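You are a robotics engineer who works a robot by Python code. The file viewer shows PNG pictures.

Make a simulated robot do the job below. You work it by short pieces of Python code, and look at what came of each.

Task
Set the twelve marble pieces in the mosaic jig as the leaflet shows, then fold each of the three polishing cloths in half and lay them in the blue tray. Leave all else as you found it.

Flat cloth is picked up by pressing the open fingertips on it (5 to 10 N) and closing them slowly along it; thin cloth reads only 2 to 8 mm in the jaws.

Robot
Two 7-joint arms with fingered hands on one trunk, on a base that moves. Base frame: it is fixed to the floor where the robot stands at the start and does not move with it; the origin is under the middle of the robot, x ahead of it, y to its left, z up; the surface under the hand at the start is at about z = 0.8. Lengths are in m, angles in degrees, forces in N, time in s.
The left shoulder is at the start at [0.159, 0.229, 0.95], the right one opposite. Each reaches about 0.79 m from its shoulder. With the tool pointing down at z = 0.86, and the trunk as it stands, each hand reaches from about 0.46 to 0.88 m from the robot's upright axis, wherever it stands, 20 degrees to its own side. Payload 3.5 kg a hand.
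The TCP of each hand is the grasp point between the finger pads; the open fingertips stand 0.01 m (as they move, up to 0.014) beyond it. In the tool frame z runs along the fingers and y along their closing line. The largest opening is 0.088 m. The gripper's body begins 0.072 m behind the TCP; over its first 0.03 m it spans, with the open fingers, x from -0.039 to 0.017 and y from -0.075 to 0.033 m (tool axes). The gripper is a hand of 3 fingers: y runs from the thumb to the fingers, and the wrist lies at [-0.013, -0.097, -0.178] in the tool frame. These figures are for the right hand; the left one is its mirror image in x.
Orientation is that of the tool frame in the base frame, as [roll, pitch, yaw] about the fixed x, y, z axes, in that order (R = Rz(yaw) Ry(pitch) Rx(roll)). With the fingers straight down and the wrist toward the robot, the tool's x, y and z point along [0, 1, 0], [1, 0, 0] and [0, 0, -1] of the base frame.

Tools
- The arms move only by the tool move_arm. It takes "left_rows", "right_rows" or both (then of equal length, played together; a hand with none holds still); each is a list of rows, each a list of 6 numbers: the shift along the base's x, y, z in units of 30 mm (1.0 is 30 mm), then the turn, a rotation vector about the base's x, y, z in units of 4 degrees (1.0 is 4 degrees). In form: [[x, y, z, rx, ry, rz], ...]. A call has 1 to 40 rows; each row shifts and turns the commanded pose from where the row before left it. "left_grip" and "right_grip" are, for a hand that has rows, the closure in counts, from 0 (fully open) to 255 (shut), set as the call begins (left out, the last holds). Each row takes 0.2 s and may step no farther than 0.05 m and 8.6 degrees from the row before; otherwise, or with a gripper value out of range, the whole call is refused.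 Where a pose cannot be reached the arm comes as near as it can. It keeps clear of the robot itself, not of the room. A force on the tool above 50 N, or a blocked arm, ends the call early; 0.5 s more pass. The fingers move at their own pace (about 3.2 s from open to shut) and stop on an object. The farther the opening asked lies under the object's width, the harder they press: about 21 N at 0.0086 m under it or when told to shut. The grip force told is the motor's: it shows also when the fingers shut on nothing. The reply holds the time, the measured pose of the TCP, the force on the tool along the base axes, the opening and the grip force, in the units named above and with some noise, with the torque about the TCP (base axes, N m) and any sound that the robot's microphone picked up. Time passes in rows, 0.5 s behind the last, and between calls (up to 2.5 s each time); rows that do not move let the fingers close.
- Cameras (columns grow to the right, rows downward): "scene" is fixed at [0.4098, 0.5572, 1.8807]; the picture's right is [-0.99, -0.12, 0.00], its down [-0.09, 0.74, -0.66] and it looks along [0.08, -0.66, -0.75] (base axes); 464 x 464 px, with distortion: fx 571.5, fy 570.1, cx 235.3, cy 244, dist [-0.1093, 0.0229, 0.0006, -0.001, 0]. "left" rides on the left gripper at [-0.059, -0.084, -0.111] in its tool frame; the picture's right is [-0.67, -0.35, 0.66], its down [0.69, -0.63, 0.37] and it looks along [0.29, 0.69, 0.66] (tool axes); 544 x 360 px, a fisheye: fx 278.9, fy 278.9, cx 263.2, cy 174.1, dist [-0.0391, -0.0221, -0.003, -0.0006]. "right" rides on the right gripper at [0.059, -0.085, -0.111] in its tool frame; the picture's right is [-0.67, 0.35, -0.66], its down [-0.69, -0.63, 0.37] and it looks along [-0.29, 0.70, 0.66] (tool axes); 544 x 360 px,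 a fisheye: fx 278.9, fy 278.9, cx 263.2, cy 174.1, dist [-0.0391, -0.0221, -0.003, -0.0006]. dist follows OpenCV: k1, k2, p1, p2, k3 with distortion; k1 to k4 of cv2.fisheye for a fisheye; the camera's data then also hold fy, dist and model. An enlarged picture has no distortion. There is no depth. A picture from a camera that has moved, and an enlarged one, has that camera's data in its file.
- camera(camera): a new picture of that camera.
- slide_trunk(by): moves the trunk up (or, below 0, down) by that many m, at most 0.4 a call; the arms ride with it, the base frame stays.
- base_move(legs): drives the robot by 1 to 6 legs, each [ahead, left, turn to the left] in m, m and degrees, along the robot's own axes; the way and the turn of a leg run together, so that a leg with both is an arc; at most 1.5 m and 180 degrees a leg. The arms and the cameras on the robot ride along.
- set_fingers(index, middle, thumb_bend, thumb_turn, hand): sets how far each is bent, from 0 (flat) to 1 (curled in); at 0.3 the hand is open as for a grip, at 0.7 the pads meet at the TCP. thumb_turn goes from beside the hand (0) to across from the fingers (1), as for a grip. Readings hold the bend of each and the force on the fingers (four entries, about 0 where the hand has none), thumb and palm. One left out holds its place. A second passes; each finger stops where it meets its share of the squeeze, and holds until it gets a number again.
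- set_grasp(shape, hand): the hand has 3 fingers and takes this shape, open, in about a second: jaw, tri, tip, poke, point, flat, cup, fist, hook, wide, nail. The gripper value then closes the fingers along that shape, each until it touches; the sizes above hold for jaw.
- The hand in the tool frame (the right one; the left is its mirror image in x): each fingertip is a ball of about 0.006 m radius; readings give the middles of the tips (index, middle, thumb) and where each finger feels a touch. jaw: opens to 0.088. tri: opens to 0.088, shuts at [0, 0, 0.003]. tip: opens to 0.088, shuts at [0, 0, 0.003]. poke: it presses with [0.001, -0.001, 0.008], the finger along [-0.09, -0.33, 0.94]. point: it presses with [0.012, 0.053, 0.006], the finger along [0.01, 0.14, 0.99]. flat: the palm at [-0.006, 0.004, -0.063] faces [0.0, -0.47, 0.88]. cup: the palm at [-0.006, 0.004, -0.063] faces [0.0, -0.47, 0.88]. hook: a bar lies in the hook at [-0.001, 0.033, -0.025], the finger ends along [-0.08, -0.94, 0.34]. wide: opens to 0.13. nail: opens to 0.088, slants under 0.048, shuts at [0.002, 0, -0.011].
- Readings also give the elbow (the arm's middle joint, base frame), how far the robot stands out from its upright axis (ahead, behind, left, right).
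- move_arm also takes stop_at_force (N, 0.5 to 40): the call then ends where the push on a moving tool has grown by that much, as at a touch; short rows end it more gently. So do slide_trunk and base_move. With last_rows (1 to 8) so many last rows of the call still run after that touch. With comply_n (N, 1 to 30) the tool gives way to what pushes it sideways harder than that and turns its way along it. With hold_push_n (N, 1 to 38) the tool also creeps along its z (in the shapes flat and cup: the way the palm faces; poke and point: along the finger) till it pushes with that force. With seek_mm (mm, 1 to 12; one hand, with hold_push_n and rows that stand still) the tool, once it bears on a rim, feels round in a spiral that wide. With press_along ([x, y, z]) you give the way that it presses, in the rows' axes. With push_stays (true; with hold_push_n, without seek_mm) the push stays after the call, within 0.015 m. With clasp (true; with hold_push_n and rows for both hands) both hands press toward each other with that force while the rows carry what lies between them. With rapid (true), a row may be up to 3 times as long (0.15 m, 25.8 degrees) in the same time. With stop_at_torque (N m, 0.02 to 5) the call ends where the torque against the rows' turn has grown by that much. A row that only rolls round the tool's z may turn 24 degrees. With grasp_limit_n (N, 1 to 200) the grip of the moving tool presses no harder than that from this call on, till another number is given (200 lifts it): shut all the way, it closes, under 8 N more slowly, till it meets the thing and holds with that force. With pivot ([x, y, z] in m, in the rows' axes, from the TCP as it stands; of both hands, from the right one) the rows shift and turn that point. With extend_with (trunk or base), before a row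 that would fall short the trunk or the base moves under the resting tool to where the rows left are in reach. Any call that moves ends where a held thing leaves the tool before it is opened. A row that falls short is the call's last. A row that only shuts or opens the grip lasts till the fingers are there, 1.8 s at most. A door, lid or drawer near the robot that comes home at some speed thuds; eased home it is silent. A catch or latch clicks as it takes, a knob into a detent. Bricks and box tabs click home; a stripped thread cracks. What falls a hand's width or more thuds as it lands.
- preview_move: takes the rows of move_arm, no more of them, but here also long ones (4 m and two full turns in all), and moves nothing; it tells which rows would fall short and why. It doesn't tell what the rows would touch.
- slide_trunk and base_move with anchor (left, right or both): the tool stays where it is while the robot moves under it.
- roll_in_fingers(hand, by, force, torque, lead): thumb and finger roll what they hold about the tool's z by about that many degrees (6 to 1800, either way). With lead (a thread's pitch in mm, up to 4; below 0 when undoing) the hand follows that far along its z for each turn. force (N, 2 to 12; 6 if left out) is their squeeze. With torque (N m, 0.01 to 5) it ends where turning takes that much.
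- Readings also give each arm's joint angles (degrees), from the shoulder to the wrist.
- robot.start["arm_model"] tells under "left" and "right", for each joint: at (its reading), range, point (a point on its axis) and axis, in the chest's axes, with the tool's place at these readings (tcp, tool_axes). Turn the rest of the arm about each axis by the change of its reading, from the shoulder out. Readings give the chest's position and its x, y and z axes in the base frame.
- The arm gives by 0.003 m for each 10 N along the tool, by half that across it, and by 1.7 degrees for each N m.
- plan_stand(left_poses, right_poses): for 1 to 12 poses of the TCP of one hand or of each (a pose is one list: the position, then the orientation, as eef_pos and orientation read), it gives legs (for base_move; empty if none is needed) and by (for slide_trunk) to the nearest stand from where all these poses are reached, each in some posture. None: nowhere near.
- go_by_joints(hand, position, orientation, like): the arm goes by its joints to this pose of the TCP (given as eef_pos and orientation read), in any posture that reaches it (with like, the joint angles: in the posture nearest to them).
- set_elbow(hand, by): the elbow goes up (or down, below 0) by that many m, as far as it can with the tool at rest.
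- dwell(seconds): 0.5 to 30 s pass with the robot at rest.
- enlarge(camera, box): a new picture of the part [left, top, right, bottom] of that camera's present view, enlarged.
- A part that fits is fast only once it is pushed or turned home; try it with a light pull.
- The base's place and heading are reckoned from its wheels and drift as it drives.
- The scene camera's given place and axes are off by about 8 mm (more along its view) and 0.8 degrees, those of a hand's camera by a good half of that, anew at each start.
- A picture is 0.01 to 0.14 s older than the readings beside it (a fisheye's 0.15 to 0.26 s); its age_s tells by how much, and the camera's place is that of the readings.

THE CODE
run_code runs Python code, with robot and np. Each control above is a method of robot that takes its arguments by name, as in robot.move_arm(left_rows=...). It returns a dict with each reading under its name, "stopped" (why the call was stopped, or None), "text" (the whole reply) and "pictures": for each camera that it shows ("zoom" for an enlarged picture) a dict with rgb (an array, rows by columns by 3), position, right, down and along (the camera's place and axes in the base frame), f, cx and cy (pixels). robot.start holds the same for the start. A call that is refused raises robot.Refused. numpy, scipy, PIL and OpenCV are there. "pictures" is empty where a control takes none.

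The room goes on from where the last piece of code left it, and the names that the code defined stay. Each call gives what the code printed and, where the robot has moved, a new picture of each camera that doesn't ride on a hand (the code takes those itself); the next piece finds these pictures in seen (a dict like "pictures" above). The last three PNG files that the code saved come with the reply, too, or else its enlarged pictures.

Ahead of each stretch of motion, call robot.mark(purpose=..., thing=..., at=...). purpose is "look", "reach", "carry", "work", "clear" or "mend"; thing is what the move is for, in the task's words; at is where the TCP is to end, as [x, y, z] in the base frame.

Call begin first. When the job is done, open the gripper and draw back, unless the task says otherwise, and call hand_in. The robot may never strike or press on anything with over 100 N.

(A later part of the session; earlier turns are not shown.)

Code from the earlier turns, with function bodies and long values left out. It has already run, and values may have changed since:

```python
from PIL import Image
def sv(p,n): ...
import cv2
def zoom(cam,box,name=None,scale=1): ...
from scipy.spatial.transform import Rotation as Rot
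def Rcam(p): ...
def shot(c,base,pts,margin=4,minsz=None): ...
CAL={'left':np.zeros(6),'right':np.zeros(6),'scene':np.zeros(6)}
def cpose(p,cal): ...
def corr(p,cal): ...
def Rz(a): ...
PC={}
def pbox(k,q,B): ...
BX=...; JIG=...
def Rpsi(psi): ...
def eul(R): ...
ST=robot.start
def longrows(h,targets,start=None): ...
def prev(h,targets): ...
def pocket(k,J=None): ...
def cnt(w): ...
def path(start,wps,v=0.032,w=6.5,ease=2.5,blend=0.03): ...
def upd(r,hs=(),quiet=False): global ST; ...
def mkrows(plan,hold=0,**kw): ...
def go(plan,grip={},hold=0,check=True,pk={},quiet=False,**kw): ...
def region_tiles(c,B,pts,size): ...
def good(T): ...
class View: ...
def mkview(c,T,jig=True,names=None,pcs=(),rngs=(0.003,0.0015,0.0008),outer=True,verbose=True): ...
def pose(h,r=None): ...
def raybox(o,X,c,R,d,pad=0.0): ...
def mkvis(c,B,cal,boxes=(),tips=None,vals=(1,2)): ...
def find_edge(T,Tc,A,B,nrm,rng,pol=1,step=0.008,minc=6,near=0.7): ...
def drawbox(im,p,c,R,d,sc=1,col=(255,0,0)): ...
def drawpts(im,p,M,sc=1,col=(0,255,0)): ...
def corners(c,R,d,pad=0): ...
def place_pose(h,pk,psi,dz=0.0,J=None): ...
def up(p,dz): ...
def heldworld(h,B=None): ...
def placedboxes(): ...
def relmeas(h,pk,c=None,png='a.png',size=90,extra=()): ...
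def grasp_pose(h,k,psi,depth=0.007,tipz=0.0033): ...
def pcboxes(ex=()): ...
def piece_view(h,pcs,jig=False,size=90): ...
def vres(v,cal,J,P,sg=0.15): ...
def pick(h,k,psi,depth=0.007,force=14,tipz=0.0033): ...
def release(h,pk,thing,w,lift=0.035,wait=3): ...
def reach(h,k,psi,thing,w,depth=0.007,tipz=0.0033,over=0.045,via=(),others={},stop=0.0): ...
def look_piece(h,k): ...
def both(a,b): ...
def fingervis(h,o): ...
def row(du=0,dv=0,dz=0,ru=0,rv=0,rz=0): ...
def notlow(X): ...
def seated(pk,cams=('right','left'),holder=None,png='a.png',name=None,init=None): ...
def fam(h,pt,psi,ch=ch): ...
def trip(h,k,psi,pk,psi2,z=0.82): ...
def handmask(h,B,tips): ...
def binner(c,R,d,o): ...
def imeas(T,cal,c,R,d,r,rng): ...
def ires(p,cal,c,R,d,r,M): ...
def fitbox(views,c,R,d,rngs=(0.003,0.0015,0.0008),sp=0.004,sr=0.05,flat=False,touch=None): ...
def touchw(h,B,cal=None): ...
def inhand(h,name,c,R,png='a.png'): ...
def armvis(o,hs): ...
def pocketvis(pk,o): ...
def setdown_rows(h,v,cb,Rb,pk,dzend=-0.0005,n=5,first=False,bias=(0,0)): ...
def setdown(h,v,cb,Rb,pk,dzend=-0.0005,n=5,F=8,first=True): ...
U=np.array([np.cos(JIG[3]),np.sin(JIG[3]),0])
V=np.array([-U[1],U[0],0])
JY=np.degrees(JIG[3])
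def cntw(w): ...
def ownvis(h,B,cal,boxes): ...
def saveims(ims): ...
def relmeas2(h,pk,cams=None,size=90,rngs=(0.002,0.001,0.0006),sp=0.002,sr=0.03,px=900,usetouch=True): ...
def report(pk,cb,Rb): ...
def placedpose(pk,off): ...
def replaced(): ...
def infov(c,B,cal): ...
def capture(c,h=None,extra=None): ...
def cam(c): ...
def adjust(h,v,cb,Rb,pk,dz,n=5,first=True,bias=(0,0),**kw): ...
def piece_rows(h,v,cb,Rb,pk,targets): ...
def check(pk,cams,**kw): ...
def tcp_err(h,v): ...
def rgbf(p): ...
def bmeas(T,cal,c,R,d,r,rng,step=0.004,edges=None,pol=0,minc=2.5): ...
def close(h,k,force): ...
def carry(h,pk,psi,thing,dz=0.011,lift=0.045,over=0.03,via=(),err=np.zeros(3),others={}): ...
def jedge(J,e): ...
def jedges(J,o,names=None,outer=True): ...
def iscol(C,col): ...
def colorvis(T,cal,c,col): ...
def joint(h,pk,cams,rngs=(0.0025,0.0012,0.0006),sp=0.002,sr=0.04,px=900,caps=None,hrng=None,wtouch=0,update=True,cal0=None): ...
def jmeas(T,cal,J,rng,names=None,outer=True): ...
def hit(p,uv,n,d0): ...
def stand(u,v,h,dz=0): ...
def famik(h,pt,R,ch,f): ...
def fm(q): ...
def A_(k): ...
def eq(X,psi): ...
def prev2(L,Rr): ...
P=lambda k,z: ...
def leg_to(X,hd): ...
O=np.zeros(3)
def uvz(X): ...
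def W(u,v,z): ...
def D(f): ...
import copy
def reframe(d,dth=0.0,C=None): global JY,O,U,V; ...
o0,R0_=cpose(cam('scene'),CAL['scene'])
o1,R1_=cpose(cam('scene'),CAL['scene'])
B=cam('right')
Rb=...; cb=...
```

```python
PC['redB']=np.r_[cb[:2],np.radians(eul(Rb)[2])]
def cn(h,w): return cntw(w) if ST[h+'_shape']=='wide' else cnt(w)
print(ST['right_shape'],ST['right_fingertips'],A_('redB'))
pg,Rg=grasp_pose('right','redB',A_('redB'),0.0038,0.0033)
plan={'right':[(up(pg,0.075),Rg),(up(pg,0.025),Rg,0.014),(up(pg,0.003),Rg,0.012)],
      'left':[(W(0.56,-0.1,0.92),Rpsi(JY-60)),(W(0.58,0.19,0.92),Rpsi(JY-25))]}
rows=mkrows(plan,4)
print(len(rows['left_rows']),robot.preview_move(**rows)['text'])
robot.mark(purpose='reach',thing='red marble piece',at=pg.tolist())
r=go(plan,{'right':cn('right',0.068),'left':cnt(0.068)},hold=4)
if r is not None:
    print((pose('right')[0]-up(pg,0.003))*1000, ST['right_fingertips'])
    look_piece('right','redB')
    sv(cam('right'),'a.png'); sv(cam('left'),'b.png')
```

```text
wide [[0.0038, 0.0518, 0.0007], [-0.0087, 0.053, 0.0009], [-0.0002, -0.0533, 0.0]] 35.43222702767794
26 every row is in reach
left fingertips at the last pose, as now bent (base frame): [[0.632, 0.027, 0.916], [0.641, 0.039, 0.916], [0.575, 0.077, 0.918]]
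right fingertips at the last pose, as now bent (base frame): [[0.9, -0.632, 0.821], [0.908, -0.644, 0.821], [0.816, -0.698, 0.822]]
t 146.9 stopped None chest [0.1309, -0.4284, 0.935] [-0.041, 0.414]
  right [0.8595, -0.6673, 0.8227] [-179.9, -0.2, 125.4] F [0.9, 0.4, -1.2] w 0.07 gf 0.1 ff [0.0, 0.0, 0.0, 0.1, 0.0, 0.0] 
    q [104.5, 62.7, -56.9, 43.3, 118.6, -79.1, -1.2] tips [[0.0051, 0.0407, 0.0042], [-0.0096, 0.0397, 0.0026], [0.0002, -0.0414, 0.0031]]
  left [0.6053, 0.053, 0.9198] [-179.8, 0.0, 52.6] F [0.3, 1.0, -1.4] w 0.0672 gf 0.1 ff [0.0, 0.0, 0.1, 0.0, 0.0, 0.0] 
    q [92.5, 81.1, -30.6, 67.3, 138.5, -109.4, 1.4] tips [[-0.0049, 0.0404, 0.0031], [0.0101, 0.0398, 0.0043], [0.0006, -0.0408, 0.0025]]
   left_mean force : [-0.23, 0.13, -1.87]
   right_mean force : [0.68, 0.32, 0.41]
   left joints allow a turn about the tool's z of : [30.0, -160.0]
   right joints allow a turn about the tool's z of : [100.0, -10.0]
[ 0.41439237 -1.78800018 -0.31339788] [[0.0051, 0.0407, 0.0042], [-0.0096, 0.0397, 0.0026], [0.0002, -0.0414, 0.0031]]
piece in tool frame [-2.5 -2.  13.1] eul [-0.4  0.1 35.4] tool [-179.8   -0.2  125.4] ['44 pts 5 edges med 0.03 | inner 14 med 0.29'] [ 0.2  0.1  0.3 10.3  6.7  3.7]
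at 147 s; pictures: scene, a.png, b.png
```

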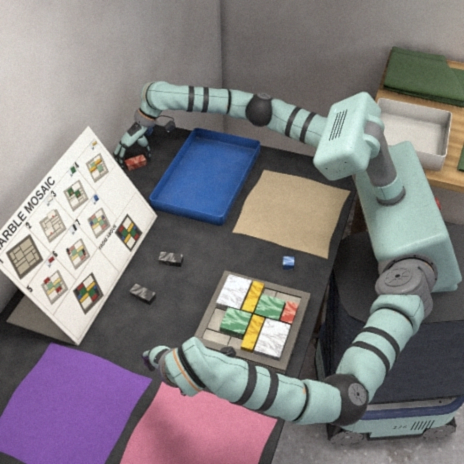

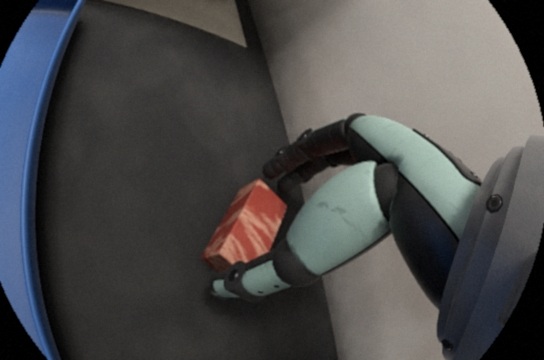

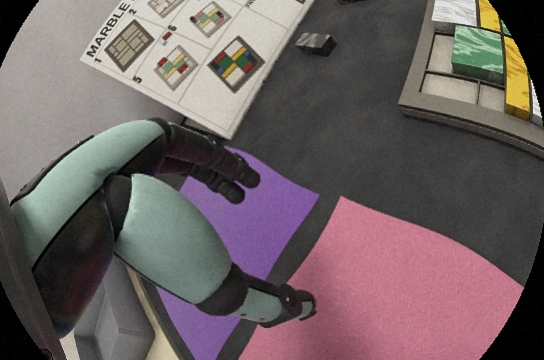

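```python
p0,R0=pose('right')
dp=R0@np.array([-0.0011,-0.0014,0])+[0,0,-0.0033]
r=upd(robot.move_arm(right_rows=[np.r_[dp/0.03/2,0,0,0].tolist()]*2),['right'])
B=cam('right'); 
PC['redB'][:2]=(p0+R0@np.array([-0.0025,-0.002,0.0131]))[:2]
close('right','redB',7)
# register the jig in the new frame from the left camera
v=joint(None,None,['left','scene'],rngs=(0.004,0.002,0.001,0.0006),update=False)
print(v.cals)
```

```text
t 147.8 stopped None chest [0.1309, -0.4283, 0.935] [-0.041, 0.414]
  right [0.8589, -0.6692, 0.8187] [-179.9, -0.2, 125.4] F [0.4, 0.3, -1.6] w 0.07 gf 0.1 ff [0.0, 0.0, 0.0, 0.0, 0.1, 0.0] 
    q [103.9, 63.0, -56.7, 43.7, 118.6, -78.6, -1.5] tips [[0.0051, 0.0407, 0.0042], [-0.0096, 0.0397, 0.0026], [0.0002, -0.0414, 0.0031]]
   right joints allow a turn about the tool's z of : [100.0, -10.0]
t 149.5 stopped None chest [0.1309, -0.4283, 0.935] [-0.041, 0.414]
  right [0.859, -0.6692, 0.8188] [-179.9, -0.2, 125.4] F [0.7, 0.5, -1.7] w 0.0545 gf 7.5 ff [3.8, 2.0, 0.1, 0.1, 5.4, 0.1] 
    q [103.9, 63.0, -56.7, 43.7, 118.6, -78.6, -1.4] tips [[0.0054, 0.0305, 0.0049], [-0.0099, 0.0309, 0.0044], [0.0002, -0.034, 0.0034]]
   left_mean force : [0.42, 1.02, -1.31]
   right_mean force : [0.43, 0.45, -1.7]
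   right_touch : [[0.0048, 0.027, 0.0039], [-0.0093, 0.0272, 0.0038], [0.0001, -0.0299, 0.0029]]
   right joints allow a turn about the tool's z of : [100.0, -10.0]
in hand [-1.  -2.2  9.2] world eul [-5.000e-02  2.000e-02  3.512e+01] c [ 0.8577 -0.6721  0.8094] ['41 pts 5 edges med 0.03 | inner 13 med 0.47', 'touch [ 0.8  1.1 -0.7]'] sd [0.2 0.1 0.2 3.8 3.6 2.5]
left dcal [ 0.7  2.6 -1.3  0.9  1.1  3.1] sd [0.27 0.18 0.22] jig 80/0.03 placed 42/0.05
scene dcal [-0.6  1.4  0.2 -1.  -0.5  0.1] sd [0.62 0.68 0.18] jig 118/0.03 placed 159/0.04
placed {'white2': (0.44, 0.22, 0.09), 'white1': (0.34, 0.41, -0.43), 'green1': (0.28, -0.48, 0.43), 'green2': (-0.05, -0.05, 0.02), 'yellow1': (-0.42, -0.51, 0.01), 'yellow2': (0.27, 0.46, -0.09), 'red2': (-0.73, -0.19, -0.09)}
{'left': array([ 0.00277728,  0.00308145,  0.01049279, -0.00932275,  0.00487204,
        0.01320882]), 'scene': array([ 0.00321013, -0.00705751, -0.00305501,  0.00076686,  0.00771403,
       -0.00356459])}
at 149 s; pictures: scene, a.png, b.png
```

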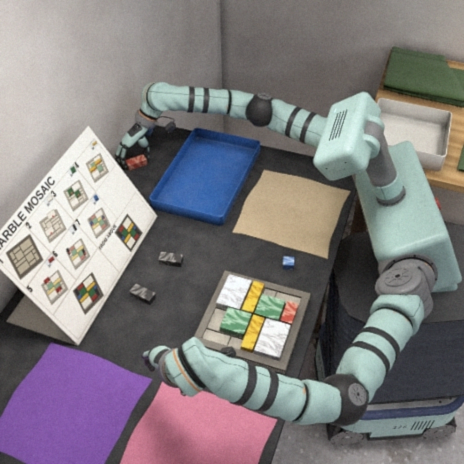

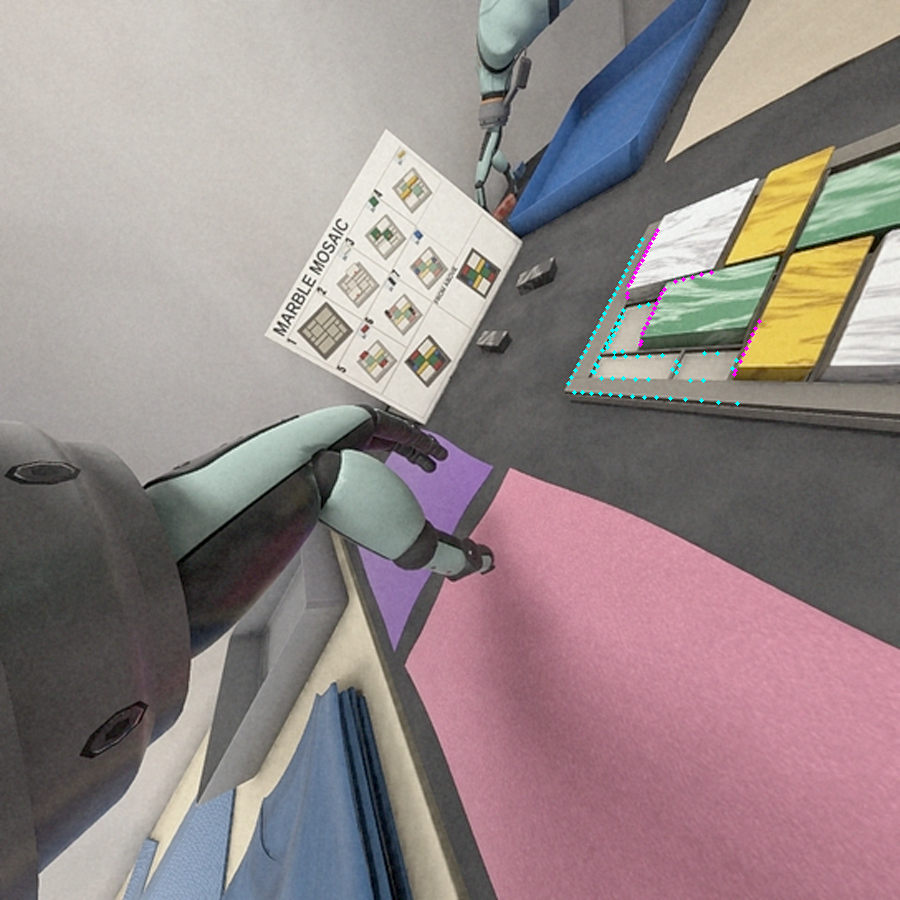

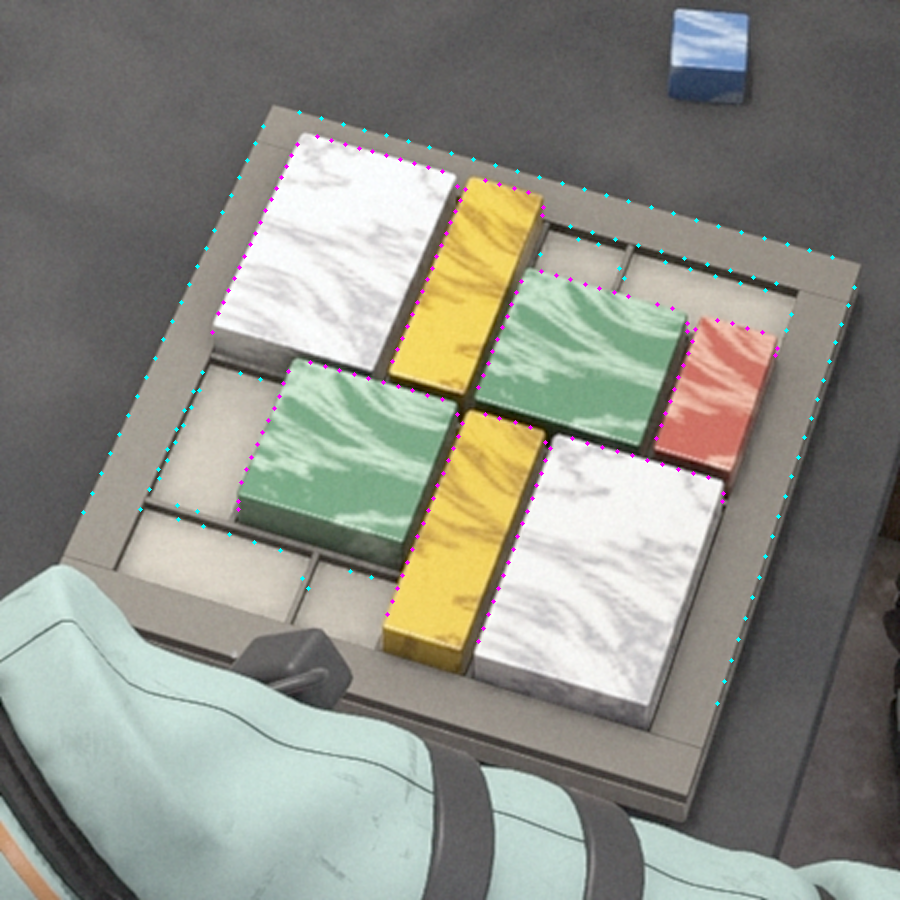

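```python
def seen_shift(c,B,cal,X):
    o0,Rc0=cpose(B,CAL[c]); o1,Rc1=cpose(B,cal)
    Xt=o0+Rc0.T@(Rc1@(X-o1))
    return Xt-X, Rot.from_matrix(Rc0.T@Rc1).as_rotvec(degrees=True)
d_,w_=seen_shift('left',cam('left'),v.cals['left'],pocket('red1'))
print(d_@U*1000,d_@V*1000,d_[2]*1000,w_)
print(uvz(O+U),uvz(U))
p0,R0=pose('right')
p1,R1=place_pose('right','red1',JY+90,0.024)
plan={'right':[(up(p0,0.075),R0,0.02),(W(0.75,-0.35,0.905),Rpsi(JY+70)),(up(p1,0.03),R1),(p1,R1,0.014)]}
rows=mkrows(plan,4); print(len(rows['right_rows']),robot.preview_move(**rows)['text'])
print(uvz(p0),uvz(p1))
```

```text
1.4841746862701524 -1.9847694714650788 0.1968039526287768 [ 0.08792237  0.00418496 -0.17409358]
[1.00000000e+00 1.39838553e-17 0.00000000e+00] [1.     0.0095 0.    ]
33 every row is in reach
right fingertips at the last pose, as now bent (base frame): [[0.548, -0.121, 0.852], [0.561, -0.123, 0.852], [0.539, -0.185, 0.853]]
[ 0.98127036 -0.46356361  0.81852807] [ 0.56617362 -0.02416743  0.85562804]
at 149 s; pictures: scene
```

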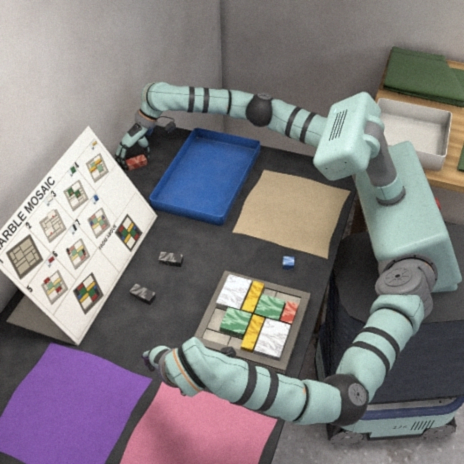

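```python
def uvz(X):
    X=np.array(X); return np.stack([X@U,X@V,X[...,2]],-1)
def tc(X): return uvz(np.array(X)-O)
reframe(-0.0017*V)
CAL['scene']=joint(None,None,['scene'],update=False).cals['scene']
p1,R1=place_pose('right','red1',JY+90,0.024)
plan={'right':[(up(p0,0.075),R0,0.02),(W(0.75,-0.35,0.905),Rpsi(JY+70)),(up(p1,0.03),R1),(p1,R1,0.014)]}
robot.mark(purpose='carry',thing='red marble piece',at=up(p1,-0.02).tolist())
r=go(plan,hold=4)
print('off',(pose('right')[0]-p1)*1000)
v,cb,Rb=joint('right','red1',['right','left','scene'],rngs=(0.004,0.002,0.001,0.0006),sp=0.0007,sr=0.02)
```

```text
scene dcal [-0.4  1.4  0.1 -1.  -0.3  0.2] sd [0.62 0.68 0.18] jig 120/0.03 placed 160/0.04
placed {'white2': (0.44, 0.22, 0.09), 'white1': (0.36, 0.41, -0.39), 'green1': (0.28, -0.48, 0.46), 'green2': (-0.05, -0.06, 0.01), 'yellow1': (-0.41, -0.51, 0.0), 'yellow2': (0.22, 0.46, 0.0), 'red2': (-0.73, -0.15, -0.1)}
t 156.8 stopped None chest [0.1306, -0.4268, 0.9348] [-0.041, 0.414]
  right [0.5452, -0.1536, 0.8558] [179.8, -0.1, 167.9] F [0.9, 0.1, -1.5] w 0.0512 gf 6.5 ff [4.6, 1.3, 0.0, 0.0, 5.9, 0.0] 
    q [123.4, 19.8, -65.3, 72.9, 107.1, -76.2, 34.9] tips [[0.0054, 0.0296, 0.0027], [-0.0085, 0.0307, 0.0031], [-0.0007, -0.0347, 0.0024]]
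   left_mean force : [0.08, 0.31, -1.27]
   right_mean force : [1.51, 0.33, -1.64]
   right_touch : [[0.0046, 0.0272, 0.0024], [-0.009, 0.0264, 0.0035], [-0.0008, -0.03, 0.0022]]
   right joints allow a turn about the tool's z of : [60.0, -40.0]
off [-0.57426644  0.08106461  0.15385739]
right dcal [ 0.4 -3.3  1.2 -1.   1.9  1.6] sd [0.11 0.12 0.08] jig 37/0.03 placed 144/0.06 held 42/0.06 (5 edges) inner 13/0.35
left dcal [ 1.1  1.  -1.   1.3 -1.   3.1] sd [0.38 0.28 0.24] jig 51/0.02 placed 26/0.05 held 33/0.05 (5 edges) inner 13/0.45
scene dcal [ 0.4 -0.4  0.5  0.3  0.2 -0.6] sd [0.77 0.74 0.25] jig 83/0.02 placed 138/0.05 held 30/0.06 (4 edges) inner 14/0.28
placed {'white2': (0.52, 0.15, -0.01), 'white1': (0.41, 0.34, -0.39), 'green1': (0.34, -0.54, 0.41), 'green2': (-0.08, -0.03, -0.06), 'yellow1': (-0.43, -0.54, 0.0), 'yellow2': (0.26, 0.41, -0.19), 'red2': (-0.75, -0.17, -0.1)}
centre off mm [-2.2   1.99 25.61] foot [-2.18  2.03 25.61] turn about u,v,z [ 0.26 -0.1   0.03]
sd [0.06 0.08 0.1  3.52 4.15 4.34]
in hand [-1.26 -3.34  8.26] [1.7972e+02 1.5000e-01 9.0200e+01]
at 157 s; pictures: scene, a.png, b.png, c.png
```

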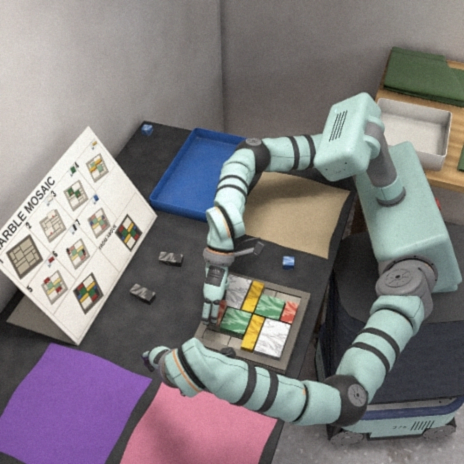

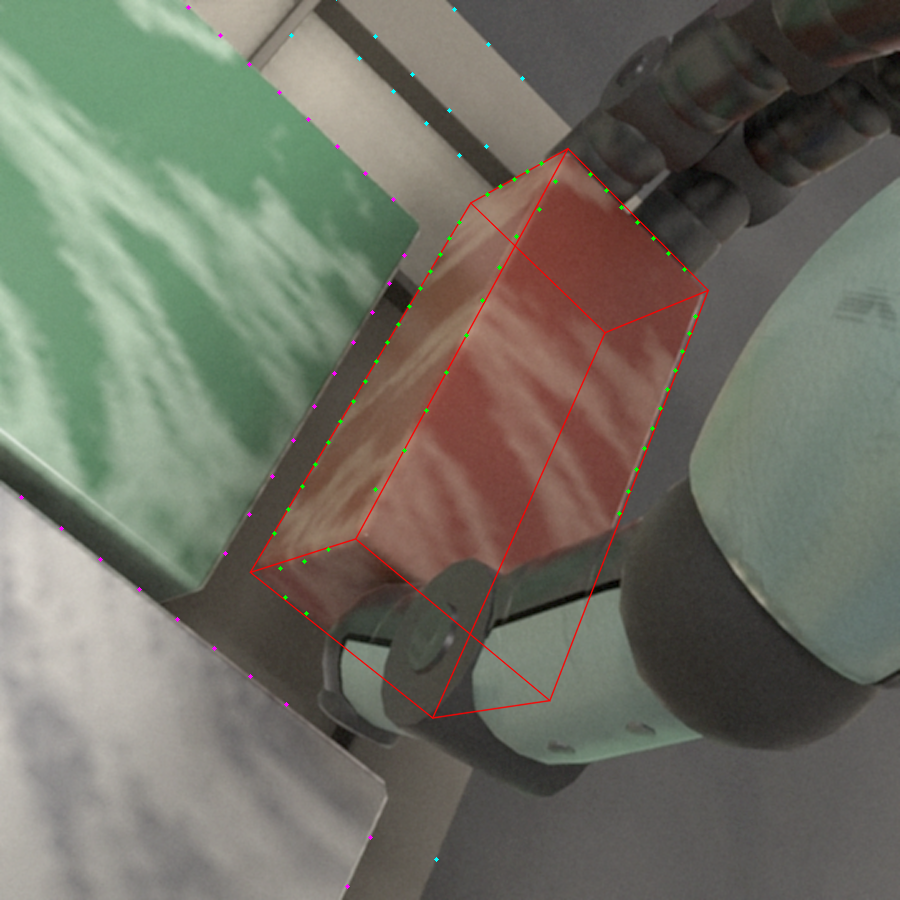

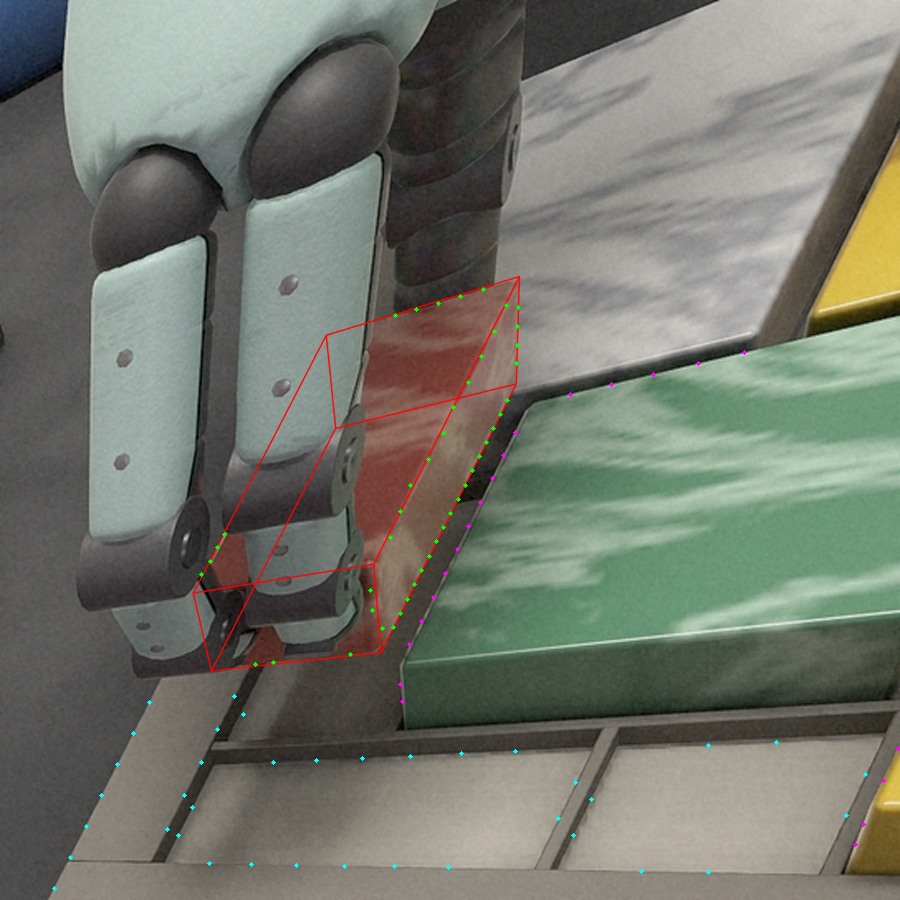

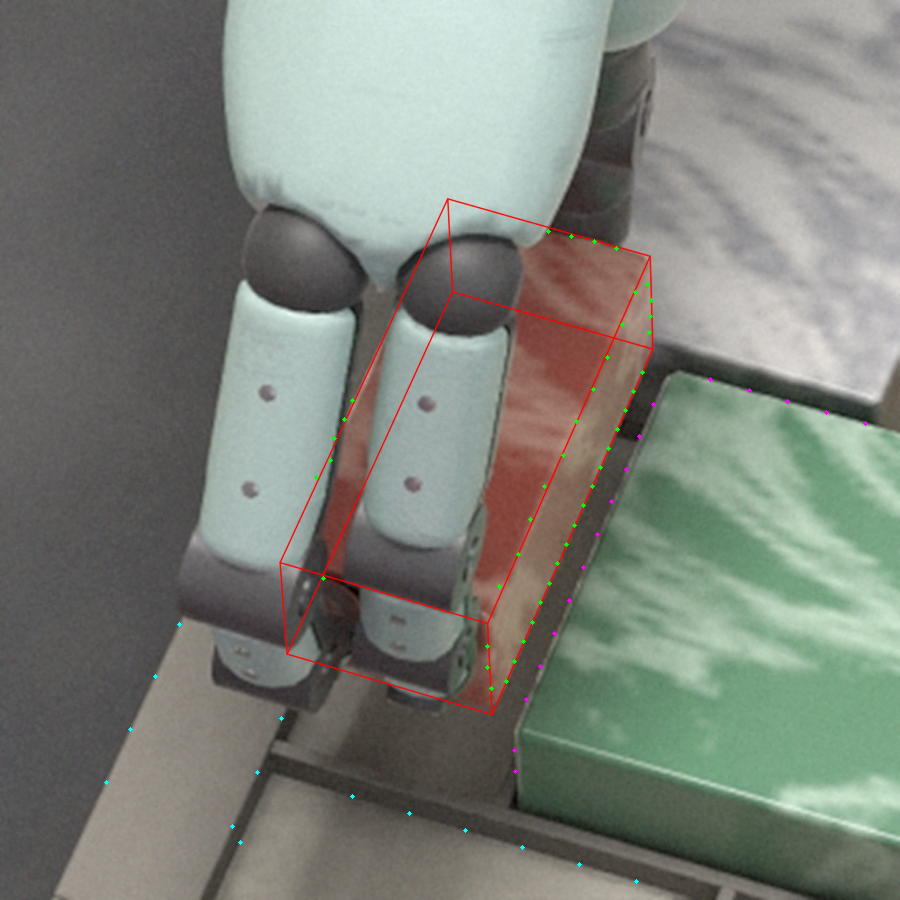

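```python
rows=piece_rows('right',v,cb,Rb,'red1',[(0,0.2,21.5,-2.5,0,0,2),(0,0.2,11.8,-9.2,0,0,5)])
robot.mark(purpose='carry',thing='red marble piece',at=up(p1,-0.017).tolist())
r=upd(robot.move_arm(right_rows=rows+[[0]*6]*4),['right'])
c0=dict(v.cals)
v,cb,Rb=joint('right','red1',['right','left','scene'],sp=0.0007,sr=0.02,cal0=c0)
```

```text
step mm [ 2.21 -0.96 -4.29] turn [-2.76  0.1  -0.03]
step mm [ 1.000e-02  2.090e+00 -1.031e+01] turn [-6.7   0.02 -0.  ]
t 159.1 stopped None chest [0.1306, -0.4266, 0.9348] [-0.041, 0.414]
  right [0.5483, -0.1527, 0.8412] [-170.6, -0.2, 168.1] F [2.0, 1.3, -2.2] w 0.0512 gf 7.1 ff [4.5, 1.4, 0.0, 0.1, 5.9, 0.1] 
    q [126.4, 13.3, -67.1, 60.4, 115.5, -85.8, 31.9] tips [[0.0054, 0.0296, 0.0027], [-0.0085, 0.0307, 0.0031], [-0.0007, -0.0347, 0.0024]]
   left_mean force : [0.33, 0.32, -1.01]
   right_mean force : [2.43, 1.86, -2.37]
   right_touch : [[0.0044, 0.0275, 0.0033], [-0.009, 0.0256, 0.0025], [0.0, -0.0302, 0.0021]]
   right joints allow a turn about the tool's z of : [30.0, -20.0]
right dcal [ 0.5 -2.4  0.7 -1.1  1.8  2.8] sd [0.1  0.11 0.07] jig 53/0.02 placed 142/0.05 held 30/0.03 (5 edges) inner 12/0.29
left dcal [ 0.9  0.6 -1.   1.1 -1.1  1.2] sd [0.4  0.29 0.25] jig 42/0.02 placed 26/0.07 held 22/0.06 (5 edges) inner 13/0.24
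scene dcal [ 0.4 -2.  -0.1  1.5  0.2 -0.7] sd [0.78 0.72 0.26] jig 80/0.03 placed 134/0.05 held 25/0.10 (4 edges) inner 13/0.34
placed {'white2': (0.52, 0.09, 0.02), 'white1': (0.44, 0.33, -0.41), 'green1': (0.36, -0.57, 0.36), 'green2': (-0.12, -0.01, -0.11), 'yellow1': (-0.4, -0.55, -0.04), 'yellow2': (0.31, 0.35, -0.21), 'red2': (-0.74, -0.2, -0.11)}
centre off mm [ 1.03  1.85 11.17] foot [ 1.1   0.06 11.33] turn about u,v,z [-10.26  -0.42  -0.12]
sd [0.07 0.1  0.1  5.82 5.19 4.27]
in hand [-1.2  -2.99  8.31] [179.42  -0.78  90.63]
at 159 s; pictures: scene, a.png, b.png, c.png
```

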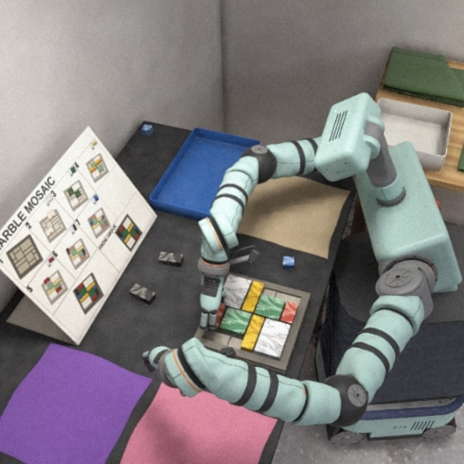

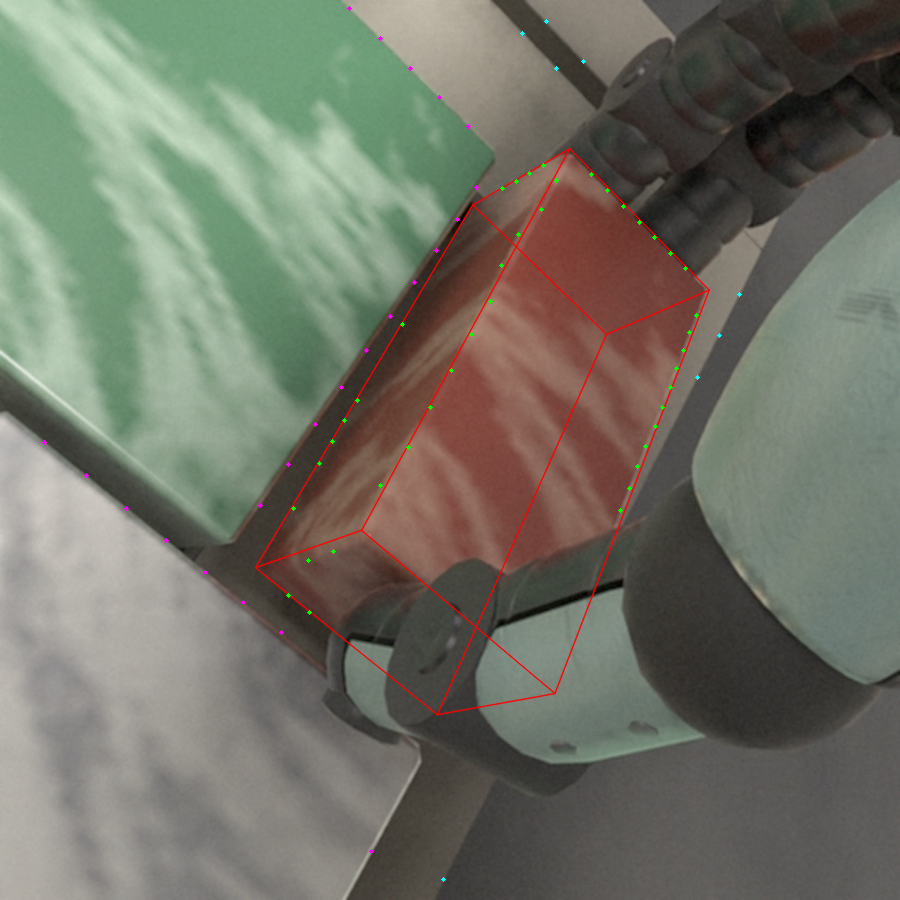

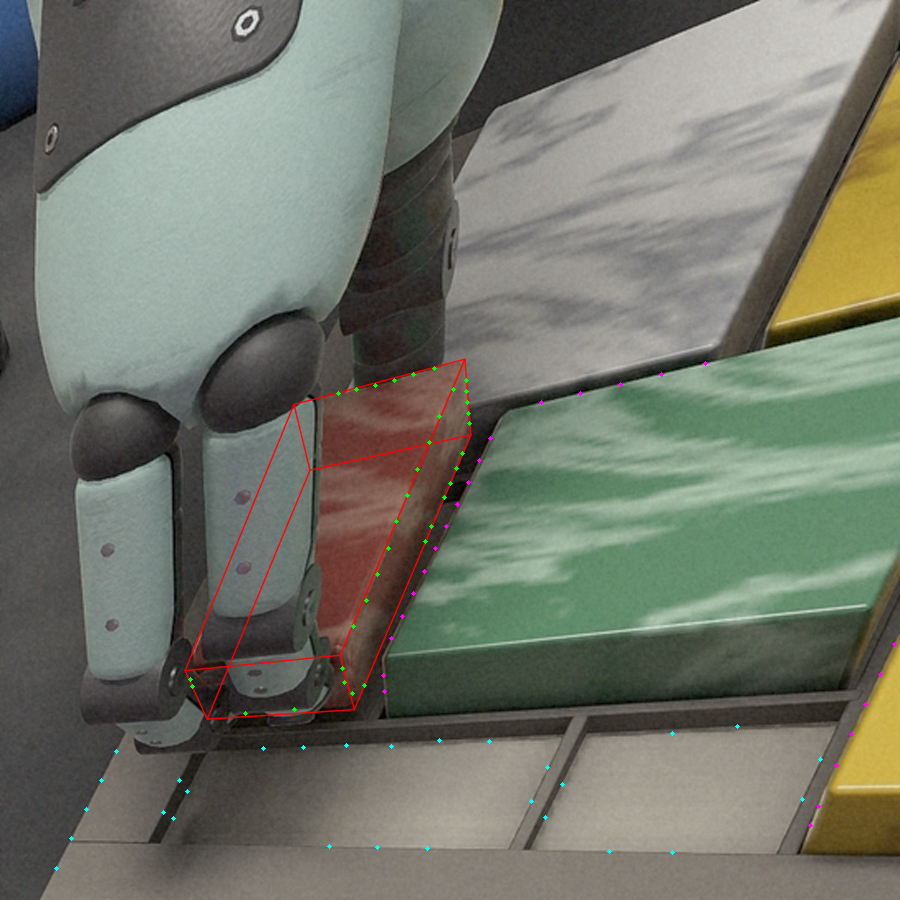

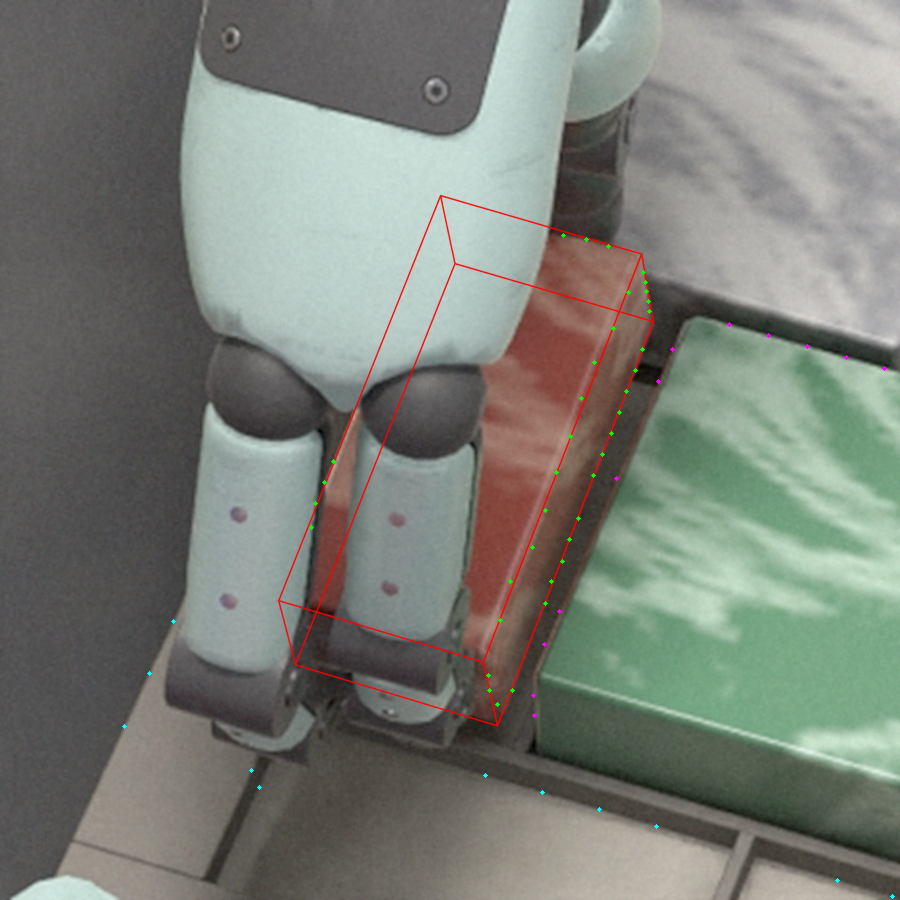

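```python
rows=piece_rows('right',v,cb,Rb,'red1',[(0,0.1,11.0,-10.2,-0.3,-0.05,2),(0,0.1,11.0,-10.2,-0.3,-0.05,1),(0,0.2,6.9,-10.2,-0.3,-0.05,3),(0,0.9,6.9,-10.2,-0.3,-0.05,1)])
r=upd(robot.move_arm(right_rows=rows+[[0]*6]*3,stop_at_force=8),['right'])
c0=dict(v.cals)
v,cb,Rb=joint('right','red1',['right','left','scene'],sp=0.0007,sr=0.02,cal0=c0)
```

```text
step mm [-1.06  0.02 -0.32] turn [0.06 0.12 0.06]
step mm [0. 0. 0.] turn [0. 0. 0.]
step mm [ 0.    0.11 -4.1 ] turn [0. 0. 0.]
step mm [0.  0.7 0. ] turn [0. 0. 0.]
t 161.3 stopped None chest [0.1306, -0.4266, 0.9348] [-0.041, 0.414]
  right [0.5473, -0.1527, 0.837] [-170.6, -0.2, 168.1] F [2.7, 1.0, -2.5] w 0.0521 gf 6.9 ff [4.1, 1.7, 0.0, 0.0, 5.6, 0.1] 
    q [126.0, 13.4, -67.3, 61.0, 114.9, -85.3, 32.2] tips [[0.0062, 0.0307, 0.0025], [-0.0091, 0.0314, 0.0029], [0.0012, -0.0339, 0.0039]]
   left_mean force : [0.37, 0.29, -1.01]
   right_mean force : [2.82, 1.08, -2.52]
   right_touch : [[0.0059, 0.0273, 0.0035], [-0.0093, 0.0272, 0.0033], [0.0004, -0.0304, 0.0026]]
   right joints allow a turn about the tool's z of : [30.0, -20.0]
right dcal [ 0.4 -2.5  0.6 -1.2  0.9  2.9] sd [0.1  0.1  0.07] jig 56/0.04 placed 152/0.05 held 19/0.10 (3 edges) inner 12/0.41
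left dcal [ 1.1  0.9 -0.9  0.8 -1.   2.6] sd [0.42 0.31 0.26] jig 40/0.02 placed 26/0.05 held 12/0.08 (4 edges) inner 13/0.26
scene dcal [ 0.2 -2.   0.   1.4  0.1 -0.7] sd [0.79 0.74 0.28] jig 79/0.03 placed 134/0.05 held 14/0.11 (4 edges) inner 13/0.23
placed {'white2': (0.53, 0.05, 0.06), 'white1': (0.45, 0.33, -0.4), 'green1': (0.35, -0.59, 0.34), 'green2': (-0.13, -0.03, -0.15), 'yellow1': (-0.42, -0.55, -0.07), 'yellow2': (0.31, 0.32, -0.23), 'red2': (-0.74, -0.21, -0.13)}
centre off mm [-0.57  1.94  6.61] foot [-0.51  0.19  6.77] turn about u,v,z [-10.09  -0.32   0.36]
sd [0.08 0.11 0.1  6.43 6.82 7.31]
in hand [-0.61 -2.63  8.61] [179.52  -0.64  90.1 ]
at 161 s; pictures: scene, a.png, b.png, c.png
```

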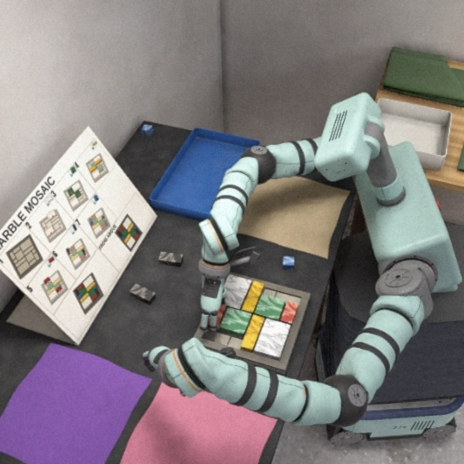

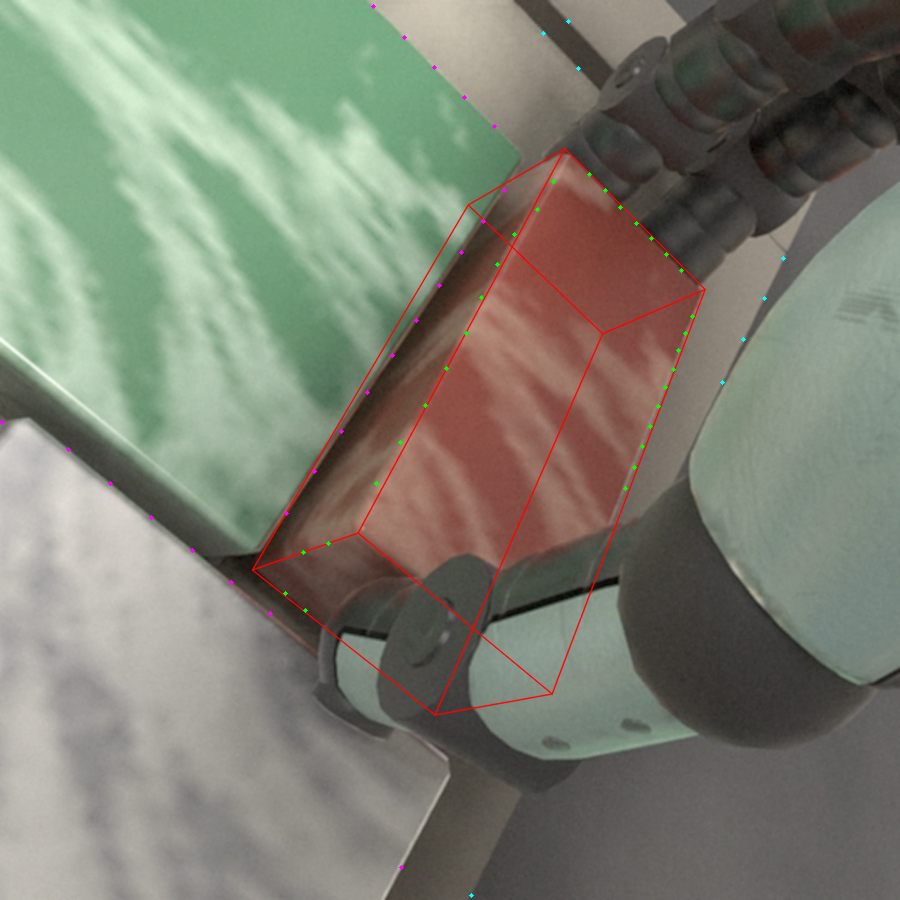

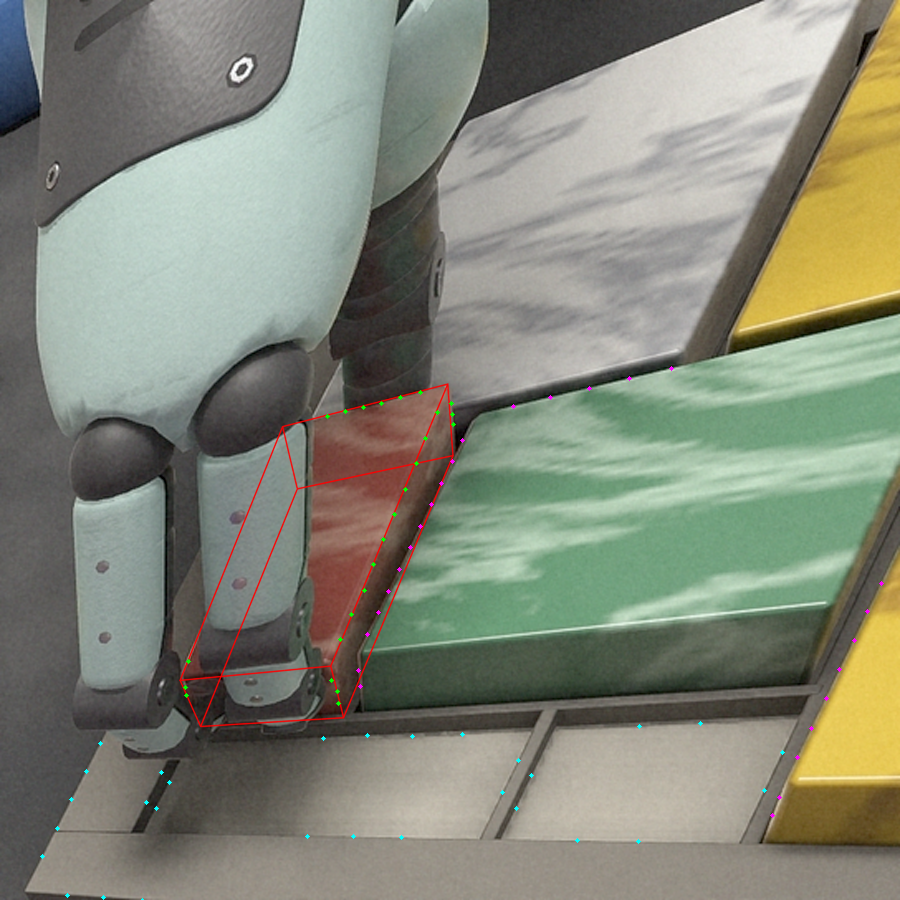

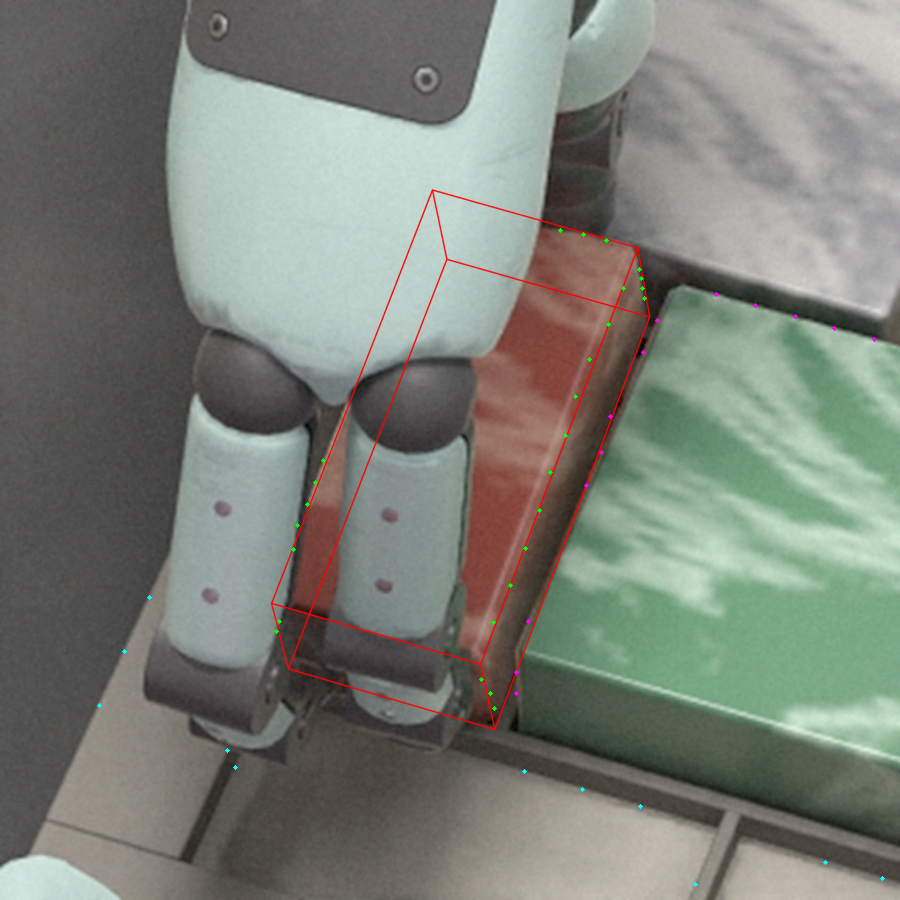

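```python
r=upd(robot.move_arm(right_rows=[row(0.45,0.6,-0.3)]+[[0]*6]*2),['right'])
c0=dict(v.cals)
v,cb,Rb=joint('right','red1',['right','left','scene'],sp=0.0007,sr=0.02,cal0=c0)
```

```text
t 162.0 stopped None chest [0.1305, -0.4268, 0.9348] [-0.041, 0.414]
  right [0.5478, -0.1522, 0.8371] [-170.6, -0.2, 168.1] F [2.4, 0.8, -2.0] w 0.0522 gf 7.5 ff [4.0, 1.4, 0.0, 0.0, 6.0, 0.0] 
    q [126.0, 13.2, -67.2, 60.6, 115.0, -85.4, 31.9] tips [[0.0062, 0.0307, 0.0025], [-0.0091, 0.0314, 0.0029], [0.0012, -0.0339, 0.0039]]
   left_mean force : [0.37, 0.3, -1.0]
   right_mean force : [2.57, 1.04, -2.05]
   right_touch : [[0.0061, 0.0269, 0.0033], [-0.0097, 0.0269, 0.0028], [0.0003, -0.0303, 0.0031]]
   right joints allow a turn about the tool's z of : [30.0, -20.0]
right dcal [ 0.3 -2.5  0.7 -1.1  1.   2.6] sd [0.1  0.1  0.07] jig 56/0.04 placed 152/0.04 held 18/0.02 (4 edges) inner 11/0.33
left dcal [ 1.1  1.1 -0.8  0.9 -1.3  3. ] sd [0.41 0.33 0.26] jig 34/0.01 placed 27/0.04 held 13/0.07 (4 edges) inner 11/0.22
scene dcal [-0.3 -1.3  0.3  1.  -0.3 -0.3] sd [0.79 0.74 0.28] jig 78/0.02 placed 137/0.05 held 14/0.07 (4 edges) inner 12/0.28
placed {'white2': (0.51, 0.04, 0.08), 'white1': (0.44, 0.34, -0.4), 'green1': (0.36, -0.58, 0.32), 'green2': (-0.14, -0.01, -0.18), 'yellow1': (-0.44, -0.54, -0.09), 'yellow2': (0.31, 0.31, -0.25), 'red2': (-0.74, -0.22, -0.13)}
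centre off mm [0.02 2.36 6.56] foot [0.03 0.58 6.72] turn about u,v,z [-10.24  -0.04   0.25]
sd [0.07 0.12 0.09 6.29 6.95 6.28]
in hand [-0.93 -2.62  8.62] [179.79  -0.79  90.18]
at 162 s; pictures: scene, a.png, b.png, c.png
```

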